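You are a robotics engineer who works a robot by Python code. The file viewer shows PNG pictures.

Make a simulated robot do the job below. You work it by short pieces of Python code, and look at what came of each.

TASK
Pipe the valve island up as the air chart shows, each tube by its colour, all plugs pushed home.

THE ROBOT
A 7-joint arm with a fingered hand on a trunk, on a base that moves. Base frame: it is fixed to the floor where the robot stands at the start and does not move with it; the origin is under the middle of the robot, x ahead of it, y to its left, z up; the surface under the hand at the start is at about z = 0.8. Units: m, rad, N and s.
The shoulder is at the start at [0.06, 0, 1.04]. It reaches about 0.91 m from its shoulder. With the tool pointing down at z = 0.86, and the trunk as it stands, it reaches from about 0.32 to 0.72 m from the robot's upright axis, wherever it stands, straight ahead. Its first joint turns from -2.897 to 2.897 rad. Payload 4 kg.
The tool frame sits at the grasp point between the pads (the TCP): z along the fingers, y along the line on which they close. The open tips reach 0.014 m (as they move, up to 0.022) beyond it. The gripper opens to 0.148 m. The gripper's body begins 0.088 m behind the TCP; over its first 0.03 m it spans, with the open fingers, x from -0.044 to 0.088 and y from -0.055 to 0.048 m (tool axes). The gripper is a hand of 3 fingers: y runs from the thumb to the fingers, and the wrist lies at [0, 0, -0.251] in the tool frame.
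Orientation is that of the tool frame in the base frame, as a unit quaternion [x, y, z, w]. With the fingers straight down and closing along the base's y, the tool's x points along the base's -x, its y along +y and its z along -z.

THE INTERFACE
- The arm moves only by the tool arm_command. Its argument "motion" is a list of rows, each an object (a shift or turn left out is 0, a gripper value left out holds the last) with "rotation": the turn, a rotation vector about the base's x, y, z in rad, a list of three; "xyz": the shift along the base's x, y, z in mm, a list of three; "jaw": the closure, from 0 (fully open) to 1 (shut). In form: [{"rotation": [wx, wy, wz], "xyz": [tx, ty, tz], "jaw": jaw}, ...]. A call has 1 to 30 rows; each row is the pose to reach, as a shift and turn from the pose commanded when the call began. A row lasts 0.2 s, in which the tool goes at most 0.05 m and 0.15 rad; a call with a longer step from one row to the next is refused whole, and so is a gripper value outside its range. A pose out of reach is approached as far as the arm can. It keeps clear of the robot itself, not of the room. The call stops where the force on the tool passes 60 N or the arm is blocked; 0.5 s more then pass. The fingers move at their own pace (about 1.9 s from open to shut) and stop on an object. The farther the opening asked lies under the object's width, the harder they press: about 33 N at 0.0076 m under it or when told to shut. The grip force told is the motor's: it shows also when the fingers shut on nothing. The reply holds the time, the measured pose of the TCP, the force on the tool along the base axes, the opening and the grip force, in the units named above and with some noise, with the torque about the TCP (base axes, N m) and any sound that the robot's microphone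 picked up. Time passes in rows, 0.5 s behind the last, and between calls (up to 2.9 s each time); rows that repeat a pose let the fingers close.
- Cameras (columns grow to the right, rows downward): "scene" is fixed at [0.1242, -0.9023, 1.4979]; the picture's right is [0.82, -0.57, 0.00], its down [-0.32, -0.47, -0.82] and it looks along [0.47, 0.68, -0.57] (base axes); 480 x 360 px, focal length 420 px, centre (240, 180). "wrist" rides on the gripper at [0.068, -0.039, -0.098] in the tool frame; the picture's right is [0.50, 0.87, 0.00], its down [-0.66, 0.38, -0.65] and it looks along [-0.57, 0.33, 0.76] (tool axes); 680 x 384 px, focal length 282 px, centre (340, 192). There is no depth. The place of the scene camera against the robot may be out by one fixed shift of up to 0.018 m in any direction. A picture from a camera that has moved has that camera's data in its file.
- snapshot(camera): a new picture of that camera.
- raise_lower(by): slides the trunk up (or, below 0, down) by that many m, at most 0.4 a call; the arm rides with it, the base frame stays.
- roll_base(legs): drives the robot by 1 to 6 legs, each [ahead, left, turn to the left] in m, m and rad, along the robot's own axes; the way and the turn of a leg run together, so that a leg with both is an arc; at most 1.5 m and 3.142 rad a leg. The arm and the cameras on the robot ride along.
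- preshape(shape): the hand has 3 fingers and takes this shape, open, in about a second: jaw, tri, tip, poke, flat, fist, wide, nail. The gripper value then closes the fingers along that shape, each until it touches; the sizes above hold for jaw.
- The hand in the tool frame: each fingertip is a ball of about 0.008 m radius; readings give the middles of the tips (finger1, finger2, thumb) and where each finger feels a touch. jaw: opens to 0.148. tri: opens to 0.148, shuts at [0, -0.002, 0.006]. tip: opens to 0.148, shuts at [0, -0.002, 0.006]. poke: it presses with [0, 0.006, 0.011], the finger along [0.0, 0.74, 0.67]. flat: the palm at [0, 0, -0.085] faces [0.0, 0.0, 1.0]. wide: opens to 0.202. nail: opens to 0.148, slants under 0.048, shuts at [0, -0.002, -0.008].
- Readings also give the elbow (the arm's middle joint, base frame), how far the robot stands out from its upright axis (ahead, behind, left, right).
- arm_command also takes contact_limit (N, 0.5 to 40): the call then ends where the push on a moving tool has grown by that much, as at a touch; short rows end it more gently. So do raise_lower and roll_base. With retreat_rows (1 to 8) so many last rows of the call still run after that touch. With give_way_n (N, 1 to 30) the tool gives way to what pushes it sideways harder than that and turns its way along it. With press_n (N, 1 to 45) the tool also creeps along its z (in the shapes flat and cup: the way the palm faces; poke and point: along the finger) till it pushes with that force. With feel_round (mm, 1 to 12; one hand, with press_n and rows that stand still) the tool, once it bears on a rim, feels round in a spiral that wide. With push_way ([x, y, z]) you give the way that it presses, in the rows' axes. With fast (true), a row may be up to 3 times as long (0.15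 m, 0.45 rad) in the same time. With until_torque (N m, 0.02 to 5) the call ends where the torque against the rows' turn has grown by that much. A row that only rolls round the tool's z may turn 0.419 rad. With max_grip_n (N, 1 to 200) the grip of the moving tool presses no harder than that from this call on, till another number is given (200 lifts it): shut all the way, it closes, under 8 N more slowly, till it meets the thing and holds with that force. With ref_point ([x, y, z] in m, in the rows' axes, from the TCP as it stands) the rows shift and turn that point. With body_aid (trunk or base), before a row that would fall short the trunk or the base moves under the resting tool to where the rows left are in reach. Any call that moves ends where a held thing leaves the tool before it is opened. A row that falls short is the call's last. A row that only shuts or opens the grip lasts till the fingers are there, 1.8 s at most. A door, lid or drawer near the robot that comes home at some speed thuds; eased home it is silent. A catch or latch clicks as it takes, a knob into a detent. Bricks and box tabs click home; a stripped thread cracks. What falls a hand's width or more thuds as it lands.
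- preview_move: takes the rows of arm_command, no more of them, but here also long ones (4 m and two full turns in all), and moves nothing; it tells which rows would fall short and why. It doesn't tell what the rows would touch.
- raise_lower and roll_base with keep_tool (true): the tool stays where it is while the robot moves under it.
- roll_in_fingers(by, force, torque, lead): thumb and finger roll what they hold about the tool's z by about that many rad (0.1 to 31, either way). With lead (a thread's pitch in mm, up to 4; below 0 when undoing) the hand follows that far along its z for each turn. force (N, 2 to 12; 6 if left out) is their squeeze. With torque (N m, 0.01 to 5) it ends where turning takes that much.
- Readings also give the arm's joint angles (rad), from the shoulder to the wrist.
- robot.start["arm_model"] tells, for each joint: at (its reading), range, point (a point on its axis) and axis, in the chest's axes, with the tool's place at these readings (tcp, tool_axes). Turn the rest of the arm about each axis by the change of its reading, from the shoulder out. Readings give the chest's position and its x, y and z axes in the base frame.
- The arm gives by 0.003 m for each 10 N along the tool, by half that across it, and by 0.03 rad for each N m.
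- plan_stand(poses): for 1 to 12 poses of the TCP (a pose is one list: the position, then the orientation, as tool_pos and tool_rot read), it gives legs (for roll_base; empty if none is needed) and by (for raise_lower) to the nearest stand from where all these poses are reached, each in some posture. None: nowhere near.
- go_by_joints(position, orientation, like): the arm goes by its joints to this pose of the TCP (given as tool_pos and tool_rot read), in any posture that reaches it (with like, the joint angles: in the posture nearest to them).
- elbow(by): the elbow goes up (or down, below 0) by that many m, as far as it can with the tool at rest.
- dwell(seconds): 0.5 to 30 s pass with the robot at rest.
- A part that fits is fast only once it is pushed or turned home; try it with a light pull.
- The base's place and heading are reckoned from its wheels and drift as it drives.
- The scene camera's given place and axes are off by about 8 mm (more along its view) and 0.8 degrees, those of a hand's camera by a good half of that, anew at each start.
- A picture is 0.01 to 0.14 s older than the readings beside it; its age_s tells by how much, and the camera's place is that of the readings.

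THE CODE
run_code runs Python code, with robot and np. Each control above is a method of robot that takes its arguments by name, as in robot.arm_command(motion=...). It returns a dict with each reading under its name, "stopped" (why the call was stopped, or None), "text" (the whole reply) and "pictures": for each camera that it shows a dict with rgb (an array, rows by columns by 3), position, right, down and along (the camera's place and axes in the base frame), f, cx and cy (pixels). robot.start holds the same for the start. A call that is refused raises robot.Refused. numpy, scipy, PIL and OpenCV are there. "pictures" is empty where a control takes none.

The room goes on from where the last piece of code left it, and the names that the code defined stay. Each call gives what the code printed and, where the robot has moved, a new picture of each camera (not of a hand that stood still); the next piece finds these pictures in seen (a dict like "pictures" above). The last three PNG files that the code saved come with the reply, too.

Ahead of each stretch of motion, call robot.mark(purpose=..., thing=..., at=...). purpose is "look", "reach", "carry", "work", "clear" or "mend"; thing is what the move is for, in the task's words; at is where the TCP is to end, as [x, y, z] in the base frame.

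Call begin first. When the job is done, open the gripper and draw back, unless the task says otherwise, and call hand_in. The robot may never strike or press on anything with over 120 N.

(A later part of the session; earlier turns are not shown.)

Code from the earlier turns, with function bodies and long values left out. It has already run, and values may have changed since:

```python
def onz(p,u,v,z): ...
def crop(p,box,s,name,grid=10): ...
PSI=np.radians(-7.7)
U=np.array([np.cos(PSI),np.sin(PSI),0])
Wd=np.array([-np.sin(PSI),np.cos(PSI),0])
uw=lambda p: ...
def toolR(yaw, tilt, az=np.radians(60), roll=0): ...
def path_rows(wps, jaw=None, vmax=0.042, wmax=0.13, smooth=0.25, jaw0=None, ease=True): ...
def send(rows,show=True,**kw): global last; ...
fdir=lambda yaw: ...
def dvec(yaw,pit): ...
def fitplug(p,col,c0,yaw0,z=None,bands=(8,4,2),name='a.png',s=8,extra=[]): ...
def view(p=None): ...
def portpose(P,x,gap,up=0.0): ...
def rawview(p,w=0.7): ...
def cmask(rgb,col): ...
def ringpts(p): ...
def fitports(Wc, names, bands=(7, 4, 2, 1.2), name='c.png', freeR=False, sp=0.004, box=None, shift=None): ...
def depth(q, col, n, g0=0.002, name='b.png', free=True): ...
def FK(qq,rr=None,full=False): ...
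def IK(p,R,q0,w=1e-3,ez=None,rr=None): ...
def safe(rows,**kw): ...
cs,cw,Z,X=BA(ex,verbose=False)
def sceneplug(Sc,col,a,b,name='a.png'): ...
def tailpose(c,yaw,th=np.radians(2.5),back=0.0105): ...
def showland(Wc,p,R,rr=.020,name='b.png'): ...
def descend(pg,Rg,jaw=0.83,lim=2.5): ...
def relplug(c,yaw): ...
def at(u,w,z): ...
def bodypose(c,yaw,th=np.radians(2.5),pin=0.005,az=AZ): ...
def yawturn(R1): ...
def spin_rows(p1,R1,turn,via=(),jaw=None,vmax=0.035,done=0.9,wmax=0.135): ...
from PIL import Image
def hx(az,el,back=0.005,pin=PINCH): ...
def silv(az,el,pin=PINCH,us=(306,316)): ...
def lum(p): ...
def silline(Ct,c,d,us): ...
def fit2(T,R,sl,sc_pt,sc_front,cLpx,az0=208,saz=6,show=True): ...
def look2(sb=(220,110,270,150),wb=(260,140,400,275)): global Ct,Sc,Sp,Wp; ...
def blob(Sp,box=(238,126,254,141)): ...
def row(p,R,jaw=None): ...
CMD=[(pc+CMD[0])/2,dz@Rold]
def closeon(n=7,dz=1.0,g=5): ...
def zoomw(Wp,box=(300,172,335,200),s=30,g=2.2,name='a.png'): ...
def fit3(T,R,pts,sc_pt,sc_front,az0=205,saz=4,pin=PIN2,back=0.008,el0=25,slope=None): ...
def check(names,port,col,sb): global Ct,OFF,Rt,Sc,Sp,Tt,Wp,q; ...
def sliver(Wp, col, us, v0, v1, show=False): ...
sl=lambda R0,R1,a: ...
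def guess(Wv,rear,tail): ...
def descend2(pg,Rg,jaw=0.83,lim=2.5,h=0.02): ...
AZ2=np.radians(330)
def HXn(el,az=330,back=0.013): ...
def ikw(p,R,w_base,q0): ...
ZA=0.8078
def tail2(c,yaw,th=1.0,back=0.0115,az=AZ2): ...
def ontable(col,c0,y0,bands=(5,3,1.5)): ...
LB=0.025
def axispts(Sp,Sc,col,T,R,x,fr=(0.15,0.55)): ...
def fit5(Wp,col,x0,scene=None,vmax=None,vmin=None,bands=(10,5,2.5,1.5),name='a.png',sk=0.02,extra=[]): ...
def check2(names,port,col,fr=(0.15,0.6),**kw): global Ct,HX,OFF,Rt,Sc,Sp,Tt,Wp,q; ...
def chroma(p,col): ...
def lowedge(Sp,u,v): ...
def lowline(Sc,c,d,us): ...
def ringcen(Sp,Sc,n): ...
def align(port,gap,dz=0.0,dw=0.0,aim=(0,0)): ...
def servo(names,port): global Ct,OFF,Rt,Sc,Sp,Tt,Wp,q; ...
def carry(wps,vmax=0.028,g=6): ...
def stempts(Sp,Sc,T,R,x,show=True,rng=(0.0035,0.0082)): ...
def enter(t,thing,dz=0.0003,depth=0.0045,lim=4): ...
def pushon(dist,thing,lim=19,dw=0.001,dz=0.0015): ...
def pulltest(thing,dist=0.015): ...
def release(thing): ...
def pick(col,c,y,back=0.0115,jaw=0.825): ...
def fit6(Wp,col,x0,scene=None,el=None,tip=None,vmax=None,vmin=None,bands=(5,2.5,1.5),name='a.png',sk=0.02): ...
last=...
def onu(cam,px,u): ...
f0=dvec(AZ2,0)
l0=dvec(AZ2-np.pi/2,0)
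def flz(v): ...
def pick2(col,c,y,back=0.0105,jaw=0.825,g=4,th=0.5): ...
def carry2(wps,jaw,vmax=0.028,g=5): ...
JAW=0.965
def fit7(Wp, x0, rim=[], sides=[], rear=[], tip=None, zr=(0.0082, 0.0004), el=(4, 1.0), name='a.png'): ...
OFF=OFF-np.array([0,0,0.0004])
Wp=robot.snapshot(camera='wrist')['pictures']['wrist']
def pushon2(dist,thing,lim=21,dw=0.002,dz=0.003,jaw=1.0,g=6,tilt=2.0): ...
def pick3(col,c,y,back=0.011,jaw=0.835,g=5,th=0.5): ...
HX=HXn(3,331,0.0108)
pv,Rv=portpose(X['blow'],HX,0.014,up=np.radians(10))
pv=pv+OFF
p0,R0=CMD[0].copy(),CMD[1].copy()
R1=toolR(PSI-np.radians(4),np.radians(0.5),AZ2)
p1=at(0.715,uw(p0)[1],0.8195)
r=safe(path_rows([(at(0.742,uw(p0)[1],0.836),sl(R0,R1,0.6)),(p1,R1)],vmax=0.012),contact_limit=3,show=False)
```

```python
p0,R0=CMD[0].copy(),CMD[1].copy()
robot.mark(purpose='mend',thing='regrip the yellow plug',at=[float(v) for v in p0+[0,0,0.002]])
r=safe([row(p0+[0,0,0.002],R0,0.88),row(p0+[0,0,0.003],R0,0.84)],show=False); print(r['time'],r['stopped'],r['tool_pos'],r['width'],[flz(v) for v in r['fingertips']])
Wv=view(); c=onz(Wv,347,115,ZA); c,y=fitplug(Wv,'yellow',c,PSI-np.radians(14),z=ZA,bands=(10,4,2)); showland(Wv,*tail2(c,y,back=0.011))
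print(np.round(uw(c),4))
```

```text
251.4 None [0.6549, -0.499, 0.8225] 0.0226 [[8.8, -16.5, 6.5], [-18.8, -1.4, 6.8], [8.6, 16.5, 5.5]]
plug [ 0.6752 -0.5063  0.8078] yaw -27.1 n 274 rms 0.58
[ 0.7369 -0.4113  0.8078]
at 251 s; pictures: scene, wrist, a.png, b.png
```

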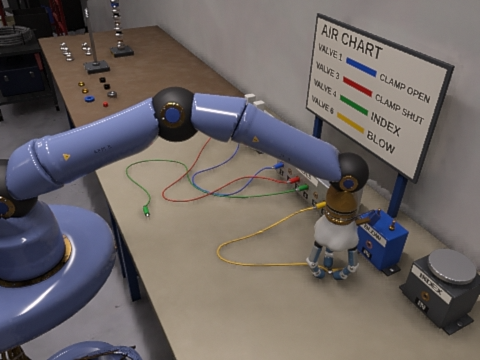

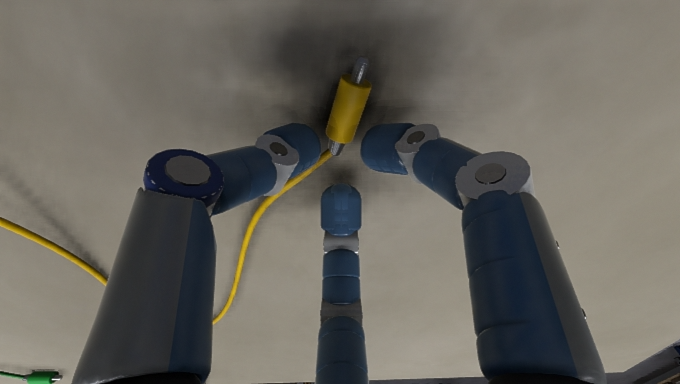

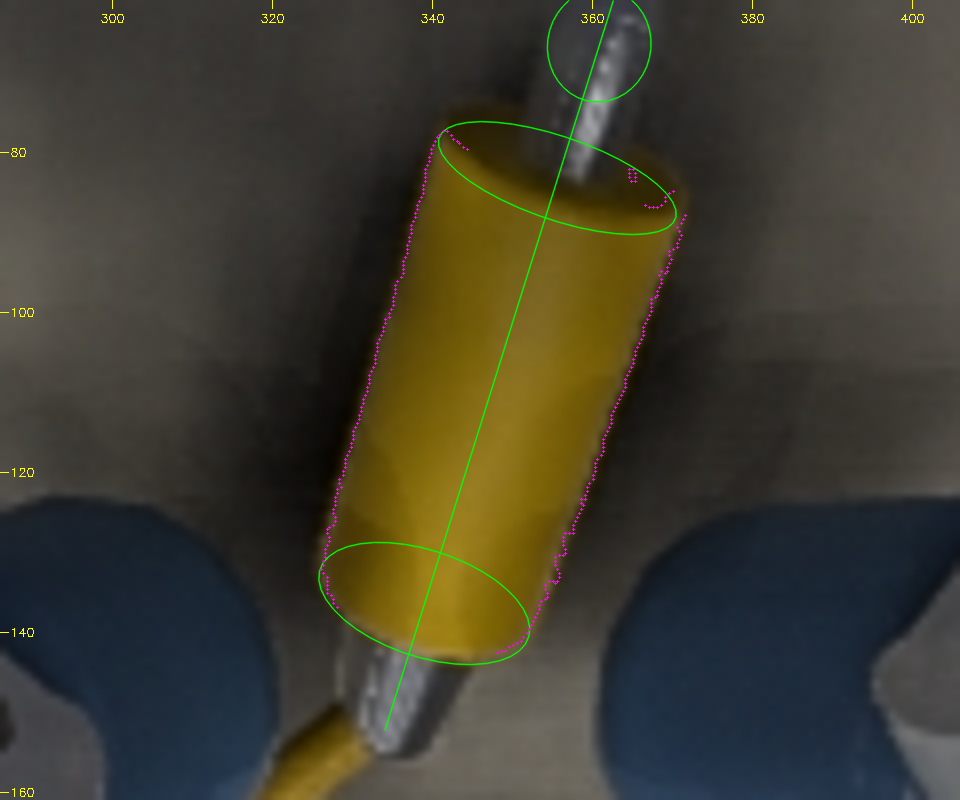

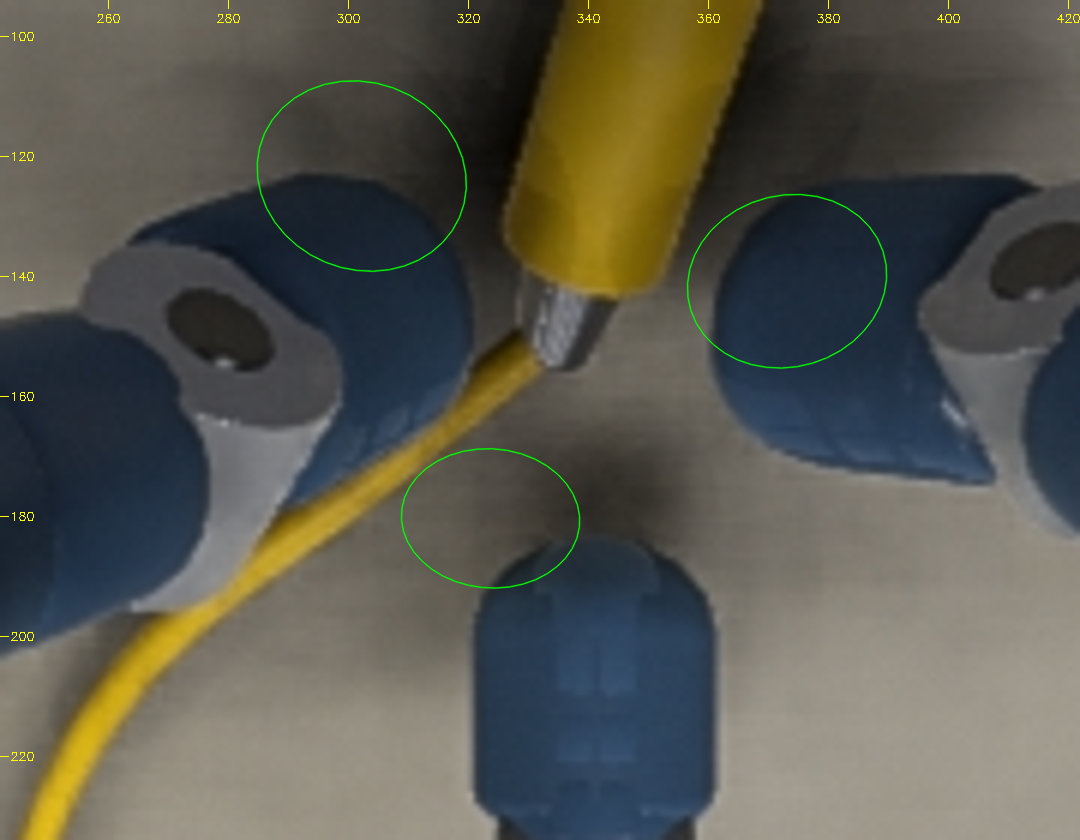

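```python
pg,Rg=tail2(c,y+np.radians(2.5),back=0.0105,th=0.0)
robot.mark(purpose='mend',thing='regrip the yellow plug',at=[float(v) for v in pg])
rows=path_rows([(pg+[0,0,0.006],Rg)],jaw=0.84,vmax=0.01,ease=False)
e=np.array(rows[-1]['xyz']); rows+=[dict(rows[-1],xyz=list(e-[0,0,z])) for z in (2.5,4.5,6.5,8.5,10)]
r=safe(rows,contact_limit=2.5,show=False); print(r['stopped'],r['ft_force'],[flz(v) for v in (r.get('touch') or [])],r['tool_pos'],pg)
c,y=ontable('yellow',c+np.r_[(CMD[0]-pg)[:2],0],y,bands=(8,4,2)); crop(view(),(270,30,420,220),6,'b.png')
```

```text
stopped in row 7: the force on the tool changed by as much as was asked; the commanded pose now lies on the row's line, as far along as the tool got [0.0, -0.7, 1.7] [None, None, [9.8, 19.3, 15.0]] [0.6543, -0.4971, 0.8149] [ 0.6543 -0.4968  0.8153]
plug [ 0.675  -0.5068  0.8078] yaw -27.2 n 295 rms 0.52
rear face fwd,left [10.4  0.4] az 332.6
at 253 s; pictures: scene, wrist, a.png, b.png
```

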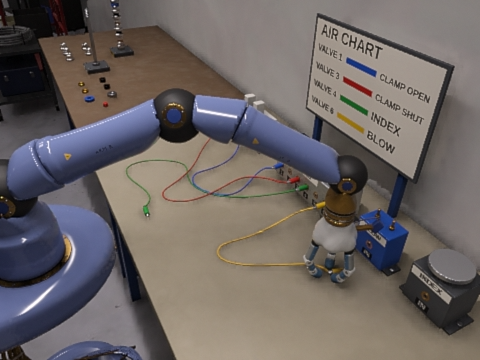

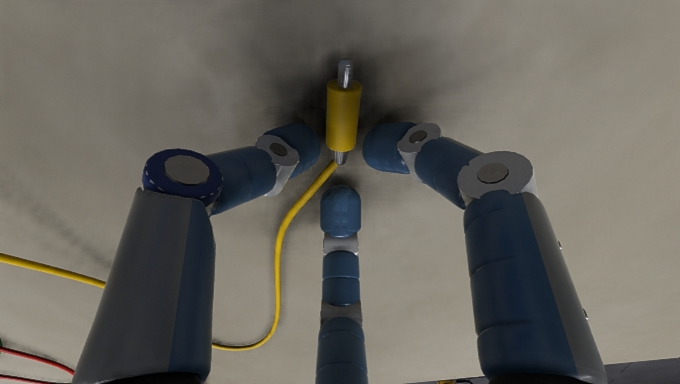

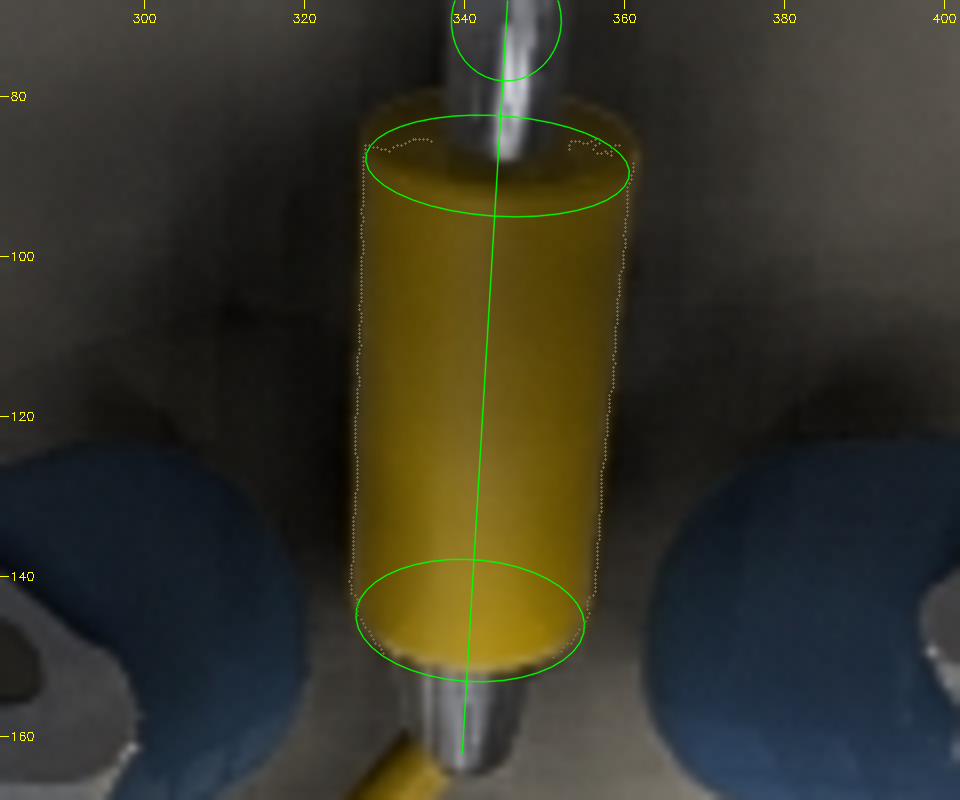

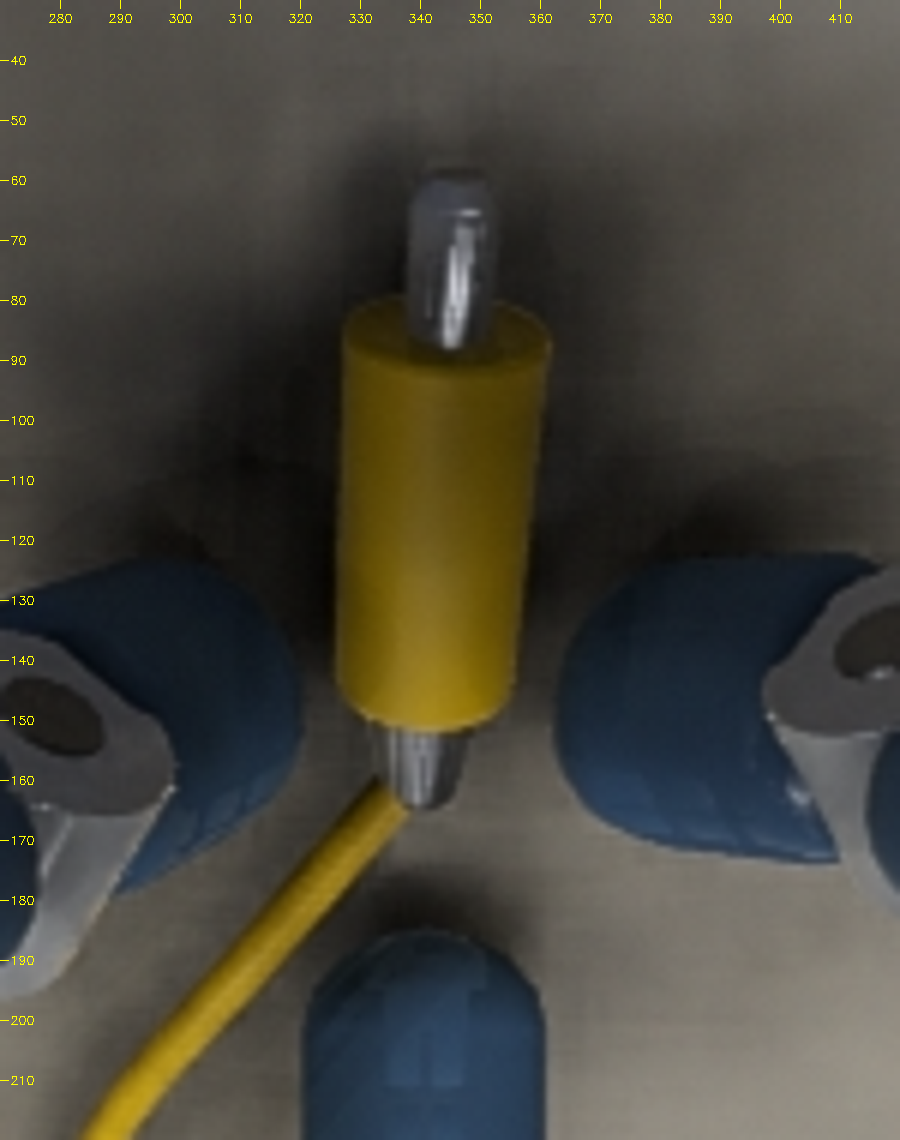

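```python
p0,R0=CMD[0].copy(),CMD[1].copy()
r=send([row(p0+[0,0,-0.0015],R0,0.89)]+[row(p0+[0,0,-0.0022],R0,JAW)]*4,max_grip_n=5,show=False)
print(r['time'],r['stopped'],r['tool_pos'],'w',r['width'],'g',r['gripper_force'],'Fz',r.get('mean force'),'tips',[flz(v) for v in r['fingertips']],'touch',[flz(v) for v in (r.get('touch') or [])])
crop(view(),(270,30,420,220),6,'b.png')
```

```text
254.5 stopped in row 4: the held thing left the tool; the commanded pose is now the measured one [0.6538, -0.4963, 0.8123] w 0.0164 g 4.7 Fz [0.49, 0.18, 0.48] tips [[5.3, -9.6, 3.4], [-10.5, 0.0, 3.4], [6.8, 11.6, 3.7]] touch [[5.8, -3.8, 6.3], None, [7.0, 9.7, 10.7]]
at 254 s; pictures: scene, wrist, b.png
```

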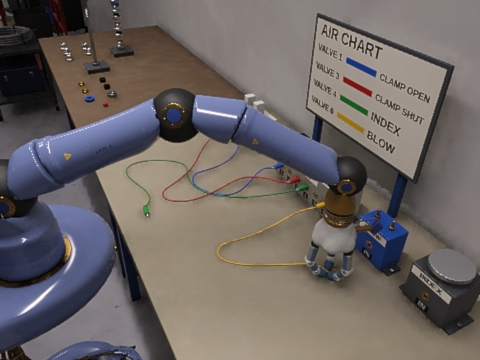

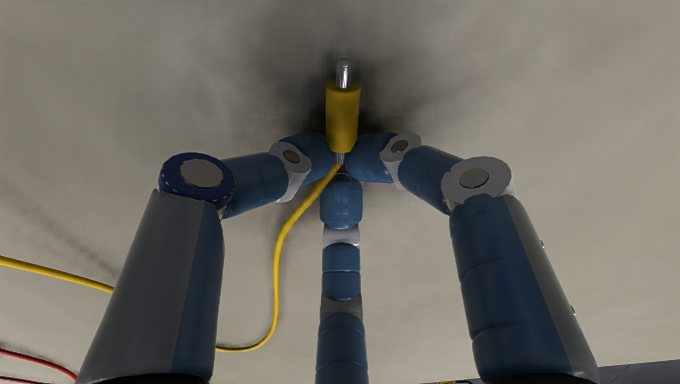

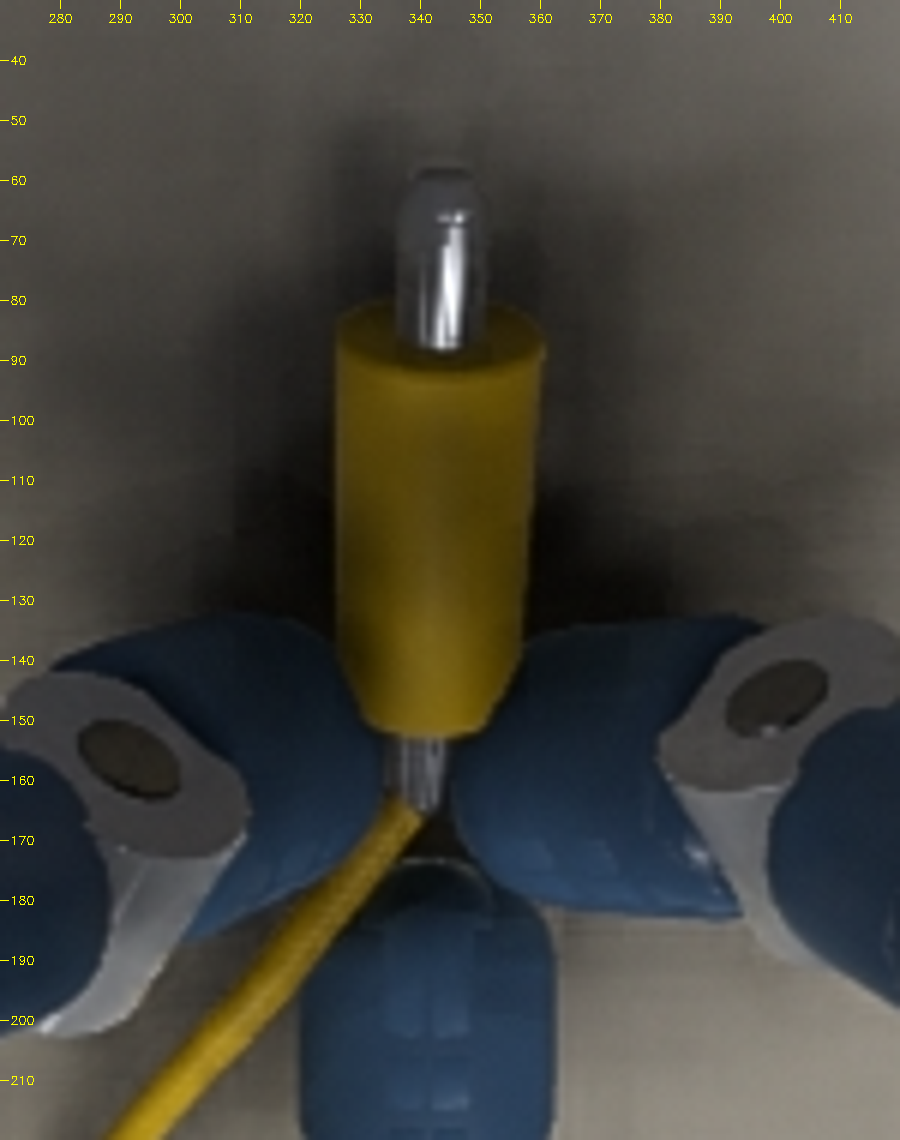

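```python
p0,R0=CMD[0].copy(),CMD[1].copy()
r=send([row(p0,R0,JAW)]*5,max_grip_n=5,show=False)
print(r['time'],r['stopped'],r['tool_pos'],'w',r['width'],'g',r['gripper_force'],'Fz',r.get('mean force'),'tips',[flz(v) for v in r['fingertips']],'touch',[flz(v) for v in (r.get('touch') or [])])
crop(view(),(270,30,420,220),6,'b.png')
```

```text
255.6 None [0.6539, -0.4964, 0.8121] w 0.0162 g 5.1 Fz [0.04, -0.13, 0.68] tips [[4.6, -9.8, 3.6], [-8.6, -0.8, 3.6], [6.8, 11.6, 3.7]] touch [[7.3, -2.7, 5.6], None, [6.8, 7.6, 9.2]]
at 256 s; pictures: scene, wrist, b.png
```

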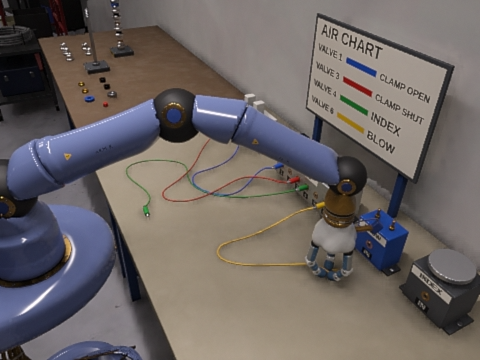

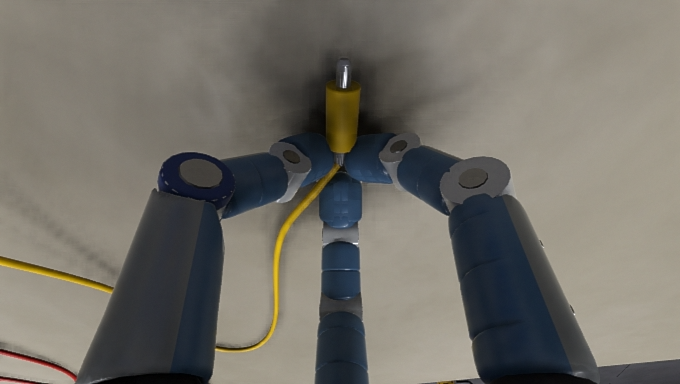

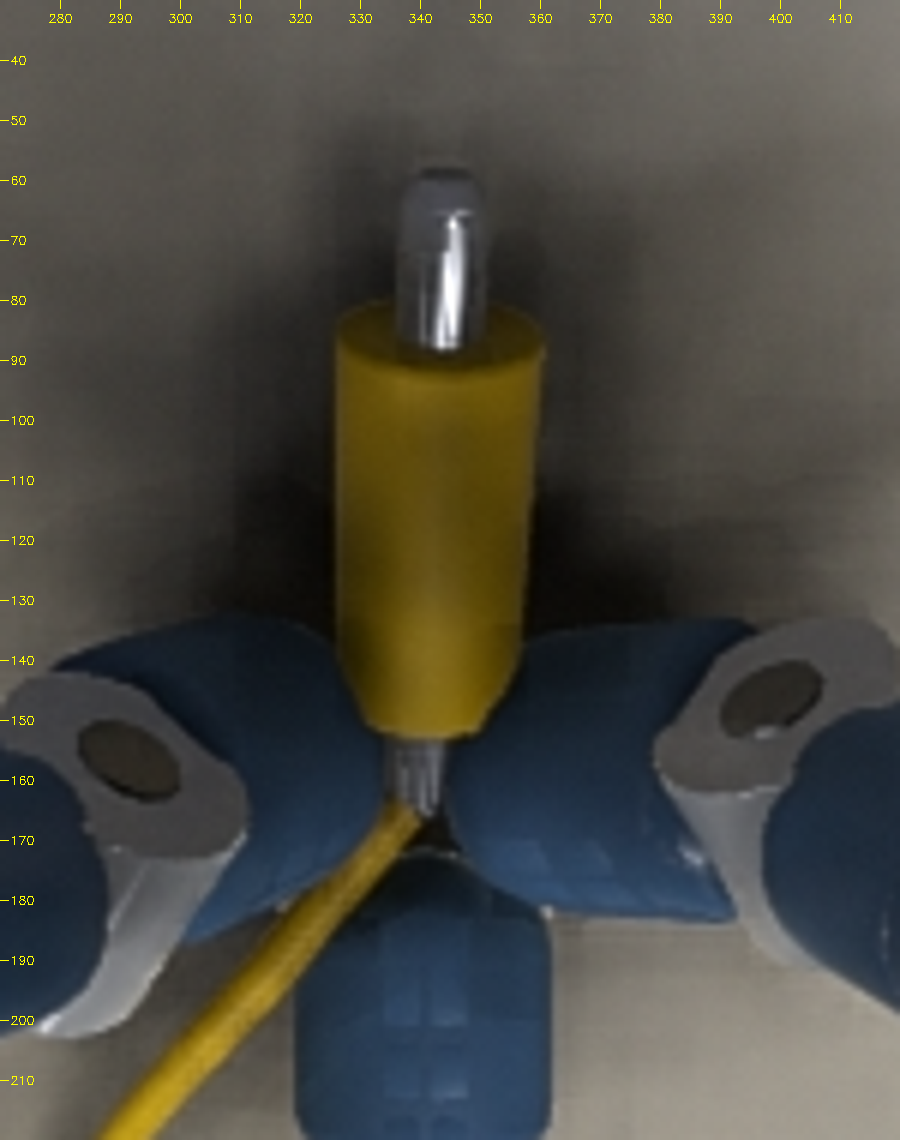

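```python
p0,R0=CMD[0].copy(),CMD[1].copy()
HX=HXn(3,331,0.0108)
pv,Rv=portpose(X['blow'],HX,0.014,up=np.radians(10)); pv=pv+OFF
robot.mark(purpose='carry',thing='yellow plug to the blow port',at=[float(v) for v in pv])
r=send([row(p0+[0,0,0.002],R0,JAW),row(p0+[0,0,0.006],R0,JAW),row(p0+[0,0,0.011]+U*0.001,sl(R0,Rv,0.1),JAW),row(p0+[0,0,0.016]+U*0.004,sl(R0,Rv,0.25),JAW)],max_grip_n=5,show=False)
print(r['time'],r['stopped'],r['tool_pos'],'w',r['width'],'g',r['gripper_force'],'tips',[flz(v) for v in r['fingertips']],'touch',[flz(v) for v in (r.get('touch') or [])])
crop(view(),(270,30,420,220),6,'b.png')
```

```text
257.2 stopped in row 4: the held thing left the tool; the commanded pose is now the measured one [0.6582, -0.496, 0.8282] w 0.0099 g 2.9 tips [[4.1, -8.3, 4.2], [-9.1, -0.2, 4.2], [4.0, 8.5, 5.2]] touch []
at 257 s; pictures: scene, wrist, b.png
```

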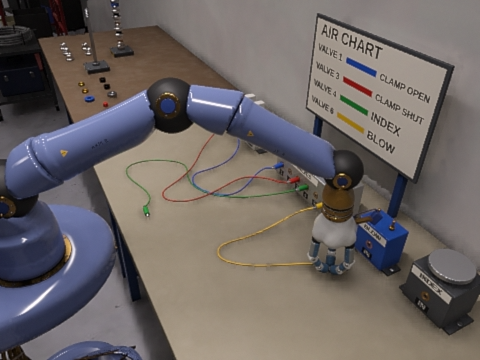

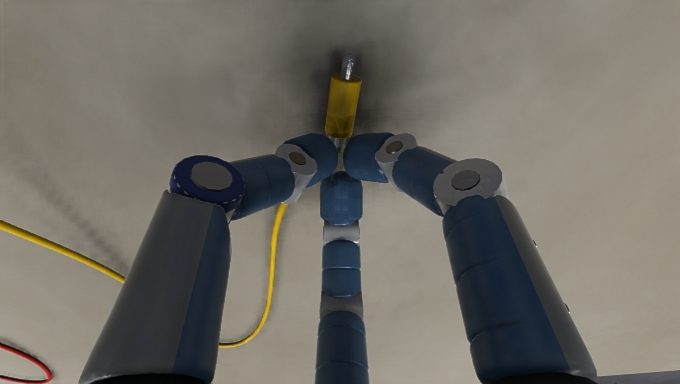

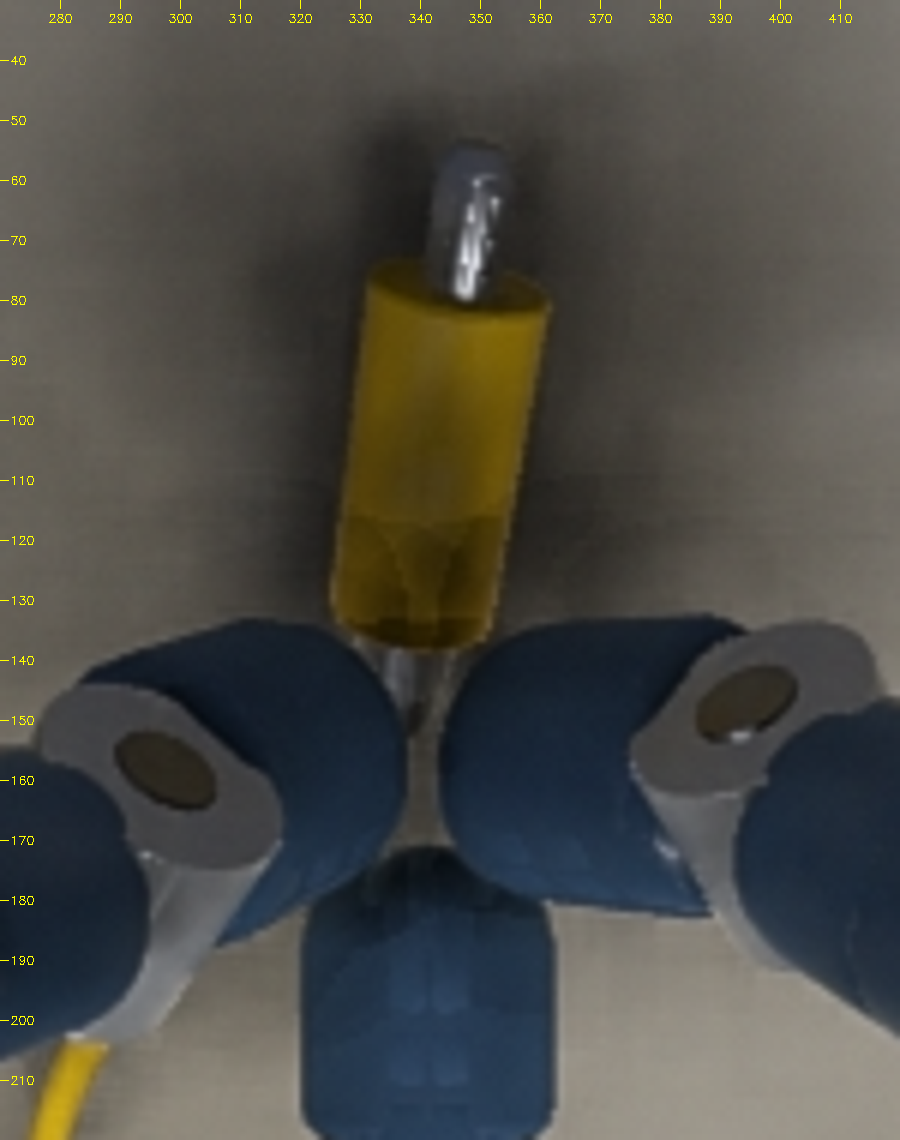

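```python
Wv=view(); c,y=fitplug(Wv,'yellow',c,y,z=ZA,bands=(10,4,2))
pg,Rg=tail2(c,y+np.radians(1.5),back=0.0107,th=0.5)
robot.mark(purpose='mend',thing='regrip the yellow plug',at=[float(v) for v in pg])
p0,R0=CMD[0].copy(),CMD[1].copy()
rows=[row((p0+pg)/2*[1,1,0]+[0,0,0.8265],sl(R0,Rg,0.6),0.86),row(pg+[0,0,0.006],Rg,0.86),row(pg+[0,0,0.0018],Rg,0.86)]
r=safe(rows,show=False); print(r['time'],r['stopped'],r['tool_pos'],r['ft_force'],'w',r['width'],'g',r['gripper_force'],'tips',[flz(v) for v in r['fingertips']],'touch',[flz(v) for v in (r.get('touch') or [])])
crop(view(),(270,30,420,220),6,'b.png')
```

```text
plug [ 0.6791 -0.504   0.8078] yaw -29.2 n 271 rms 0.61
258.3 None [0.6576, -0.4939, 0.8171] [0.4, -0.3, -0.2] w 0.0206 g 0.0 tips [[8.7, -15.5, 6.1], [-18.4, -0.1, 5.7], [8.9, 15.3, 6.5]] touch []
at 258 s; pictures: scene, wrist, a.png, b.png
```

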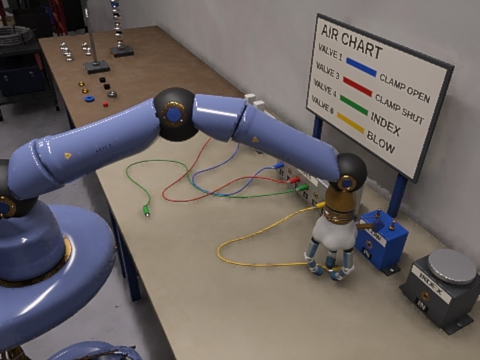

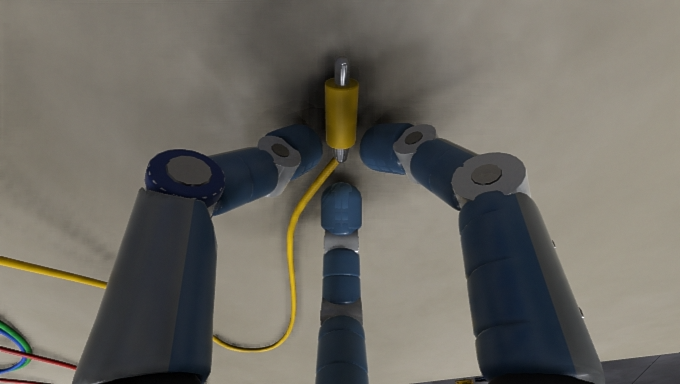

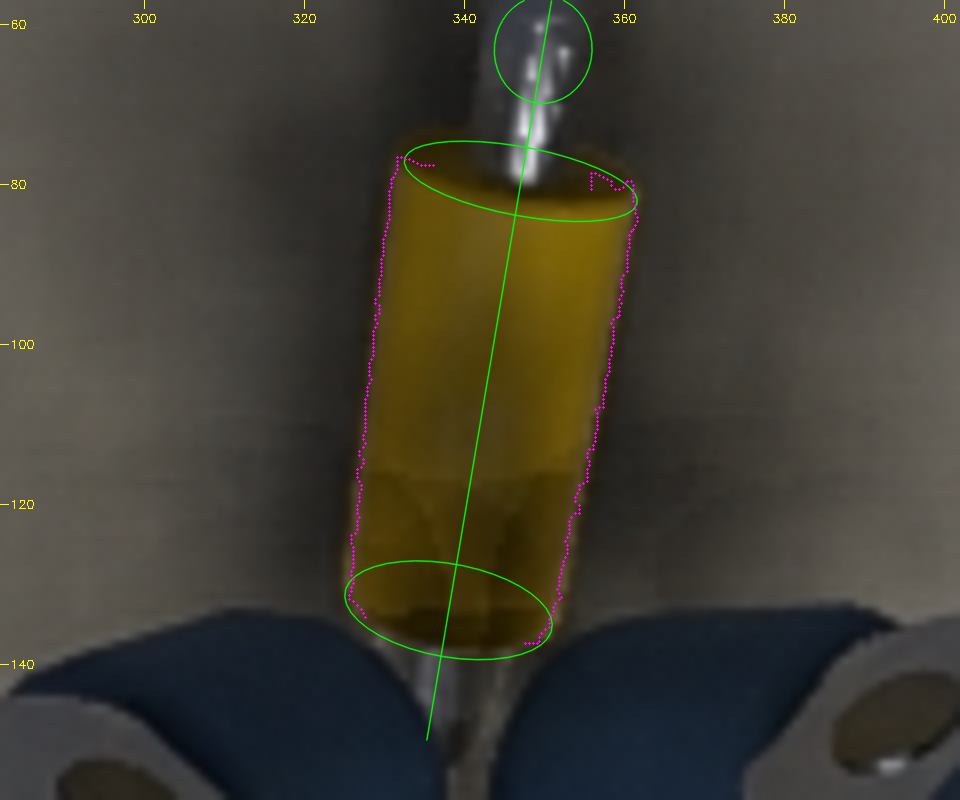

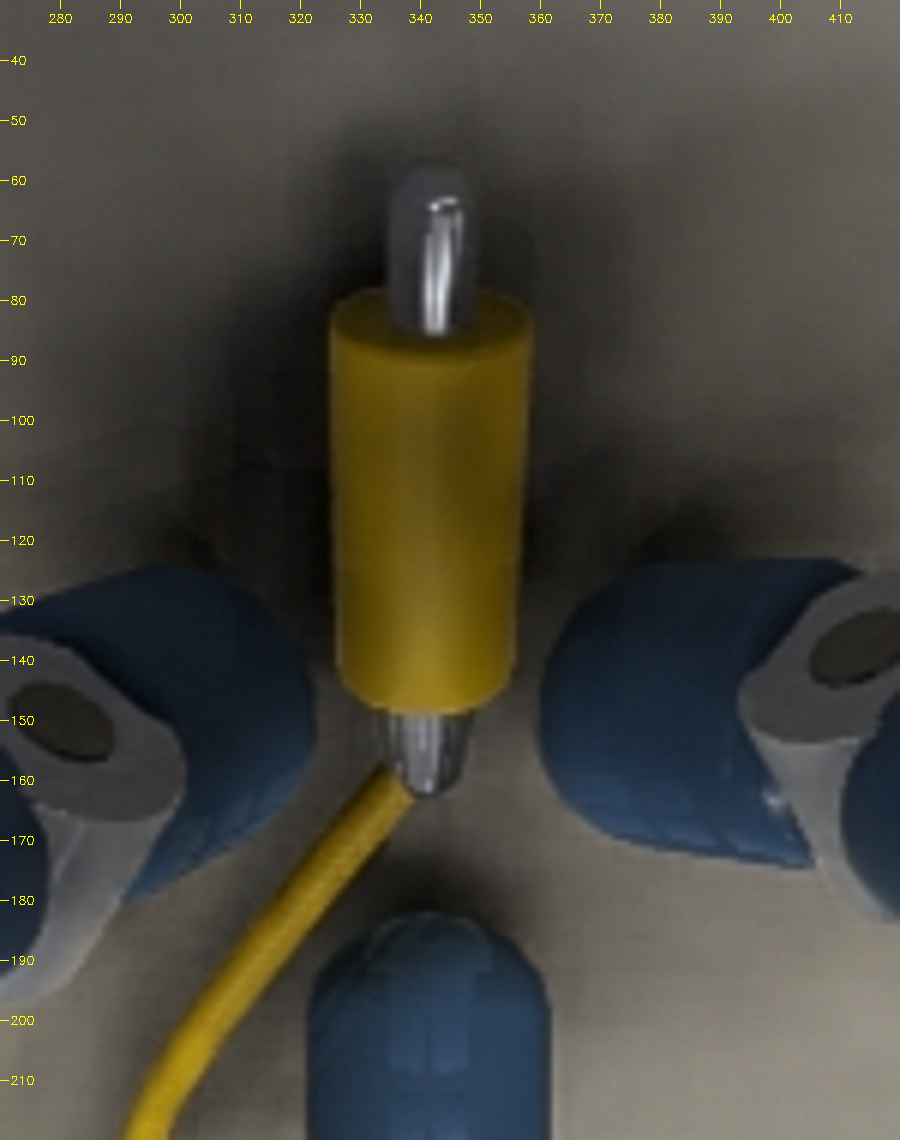

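```python
p0,R0=CMD[0].copy(),CMD[1].copy(); p1=p0-fdir(y)*0.0003; p1[2]=0.8139
r=send([row(p1,R0,0.9)]+[row(p1,R0,0.968)]*3,max_grip_n=5.5,show=False)
print(r['time'],r['stopped'],r['tool_pos'],'w',r['width'],'g',r['gripper_force'],'Fz',r.get('mean force'),'tips',[flz(v) for v in r['fingertips']],'touch',[flz(v) for v in (r.get('touch') or [])])
crop(view(),(270,30,420,220),6,'b.png')
```

```text
259.5 None [0.6574, -0.494, 0.8143] w 0.0074 g 5.5 Fz [0.41, -0.07, 1.45] tips [[3.8, -8.3, 4.8], [-8.5, 0.1, 4.6], [5.8, 10.7, 5.1]] touch [[6.4, -2.7, 7.1], None, [5.8, 6.4, 9.8]]
at 260 s; pictures: scene, wrist, b.png
```

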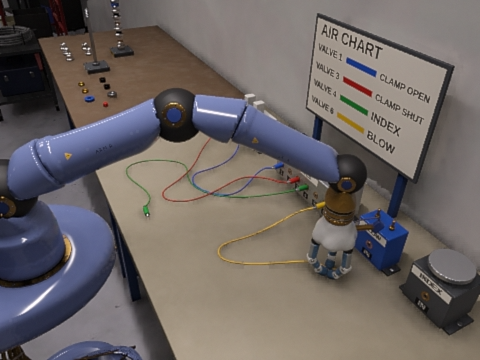

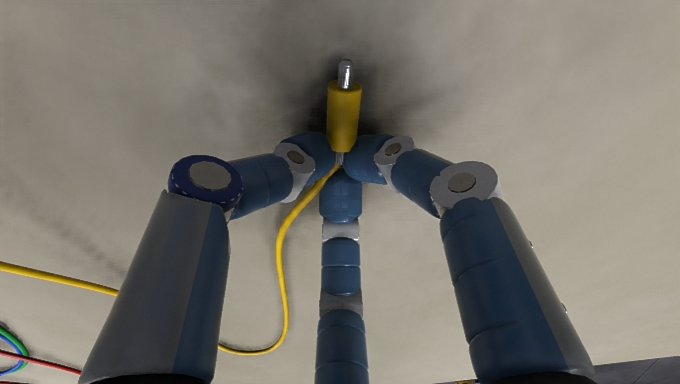

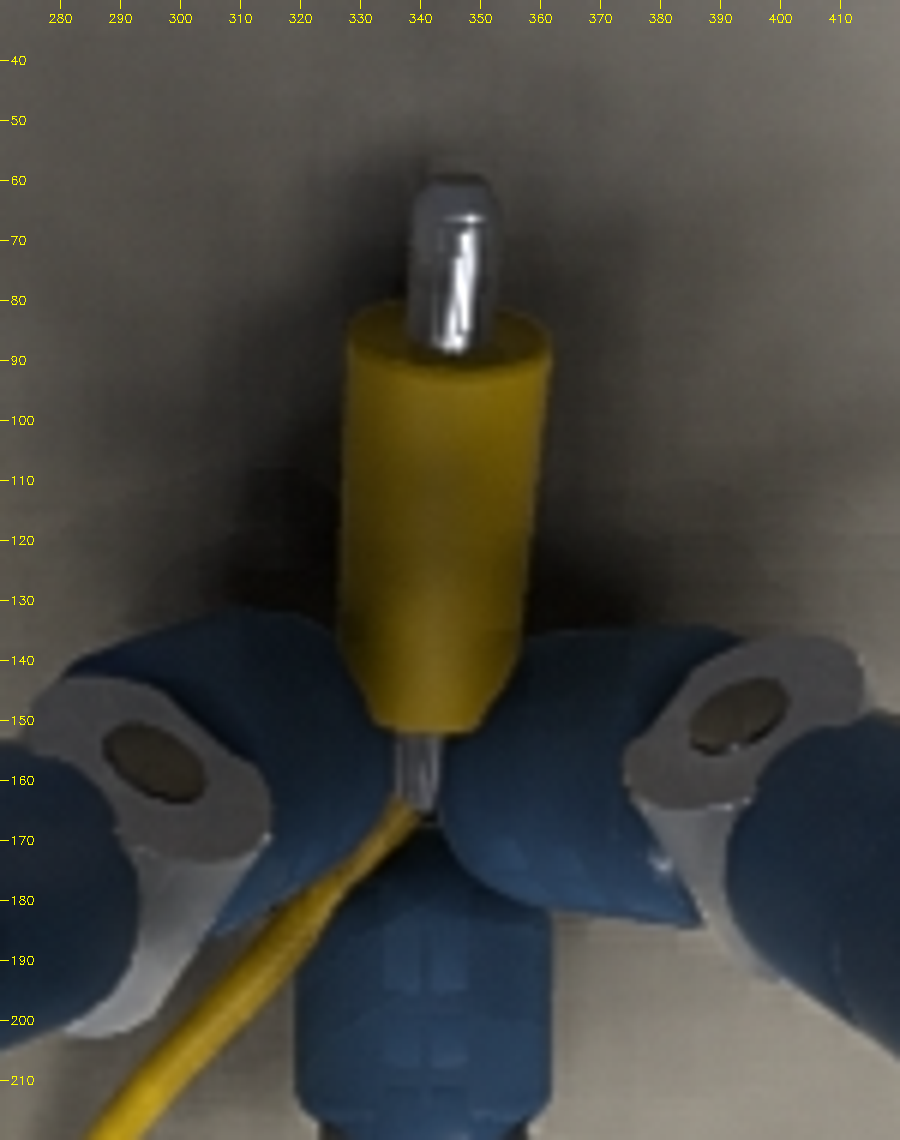

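```python
JAW=0.968
p0,R0=CMD[0].copy(),CMD[1].copy()
robot.mark(purpose='carry',thing='yellow plug to the blow port',at=[float(v) for v in pv])
r=send([row(p0+[0,0,0.0015],R0,JAW),row(p0+[0,0,0.005],R0,JAW),row(p0+[0,0,0.01]+U*0.001,sl(R0,Rv,0.1),JAW),row(p0+[0,0,0.015]+U*0.004,sl(R0,Rv,0.25),JAW)],max_grip_n=5.5,show=False)
print(r['time'],r['stopped'],r['tool_pos'],'w',r['width'],'g',r['gripper_force'],'tips',[flz(v) for v in r['fingertips']],'touch',[flz(v) for v in (r.get('touch') or [])])
crop(view(),(270,30,420,220),6,'b.png')
```

```text
260.8 None [0.6621, -0.4946, 0.8283] w 0.0077 g 5.5 tips [[2.2, -8.2, 4.7], [-8.5, 0.1, 4.6], [5.8, 10.7, 5.1]] touch [[4.4, -2.8, 6.6], None, [6.9, 4.3, 8.0]]
at 261 s; pictures: scene, wrist, b.png
```

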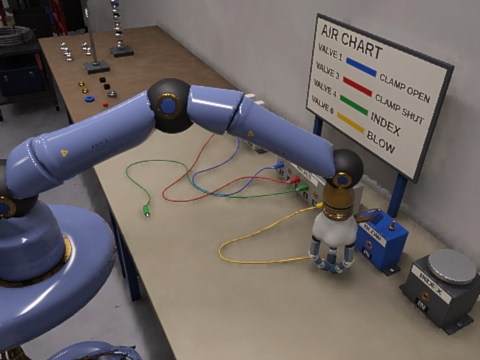

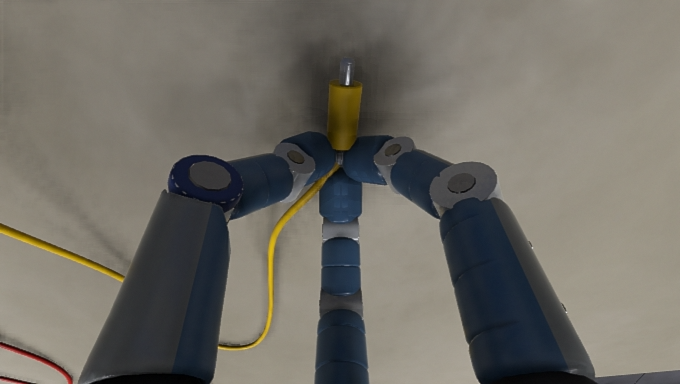

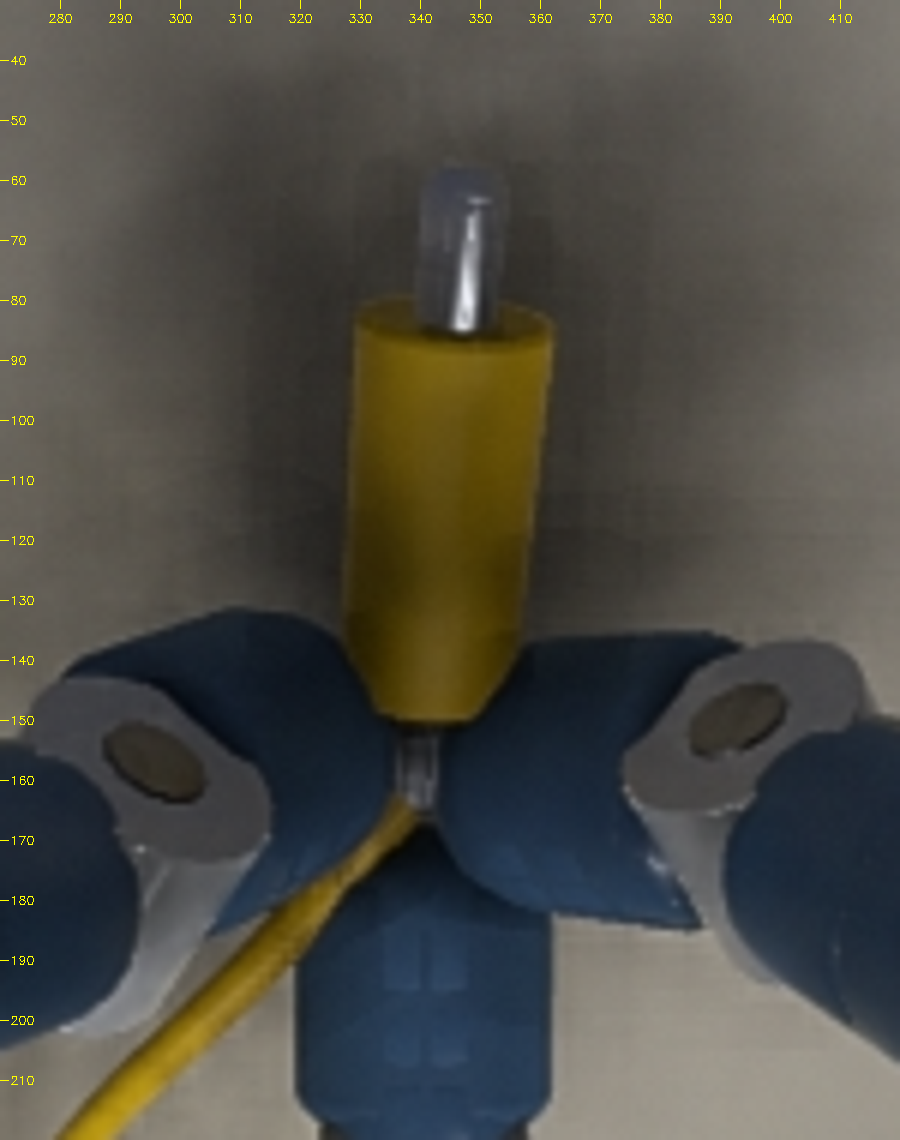

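```python
HX=np.r_[f0*0.011+l0*0.0001+[0,0,0.0082]+dvec(np.radians(334),np.radians(7))*LB/2,np.radians(334),np.radians(7)]
pv,Rv=portpose(X['blow'],HX,0.012,up=np.radians(7.5)); pv=pv+OFF-[0,0,0.001]
p0,R0=CMD[0].copy(),CMD[1].copy()
robot.mark(purpose='carry',thing='yellow plug to the blow port',at=[float(v) for v in pv])
r=safe(path_rows([(pv-U*0.015-[0,0,0.003],sl(R0,Rv,0.85)),(pv,Rv)],jaw=JAW,vmax=0.014),show=False)
print(r['time'],r['stopped'],r['tool_pos'],CMD[0],'w',r['width'],'g',r['gripper_force'],'tips',[flz(v) for v in r['fingertips']],'touch',[flz(v) for v in (r.get('touch') or [])])
look2((335,222,385,262),(300,0,390,170))
crop(Wp,(315,45,380,105),16,'c.png')
```

```text
262.5 None [0.6995, -0.5073, 0.853] [ 0.6992 -0.5065  0.853 ] w 0.0077 g 5.8 tips [[2.2, -8.2, 4.7], [-8.5, 0.1, 4.6], [5.8, 10.7, 5.1]] touch [[3.7, -2.5, 7.0], None, [7.2, 3.6, 7.8]]
at 262 s; pictures: scene, wrist, a.png, b.png, c.png
```

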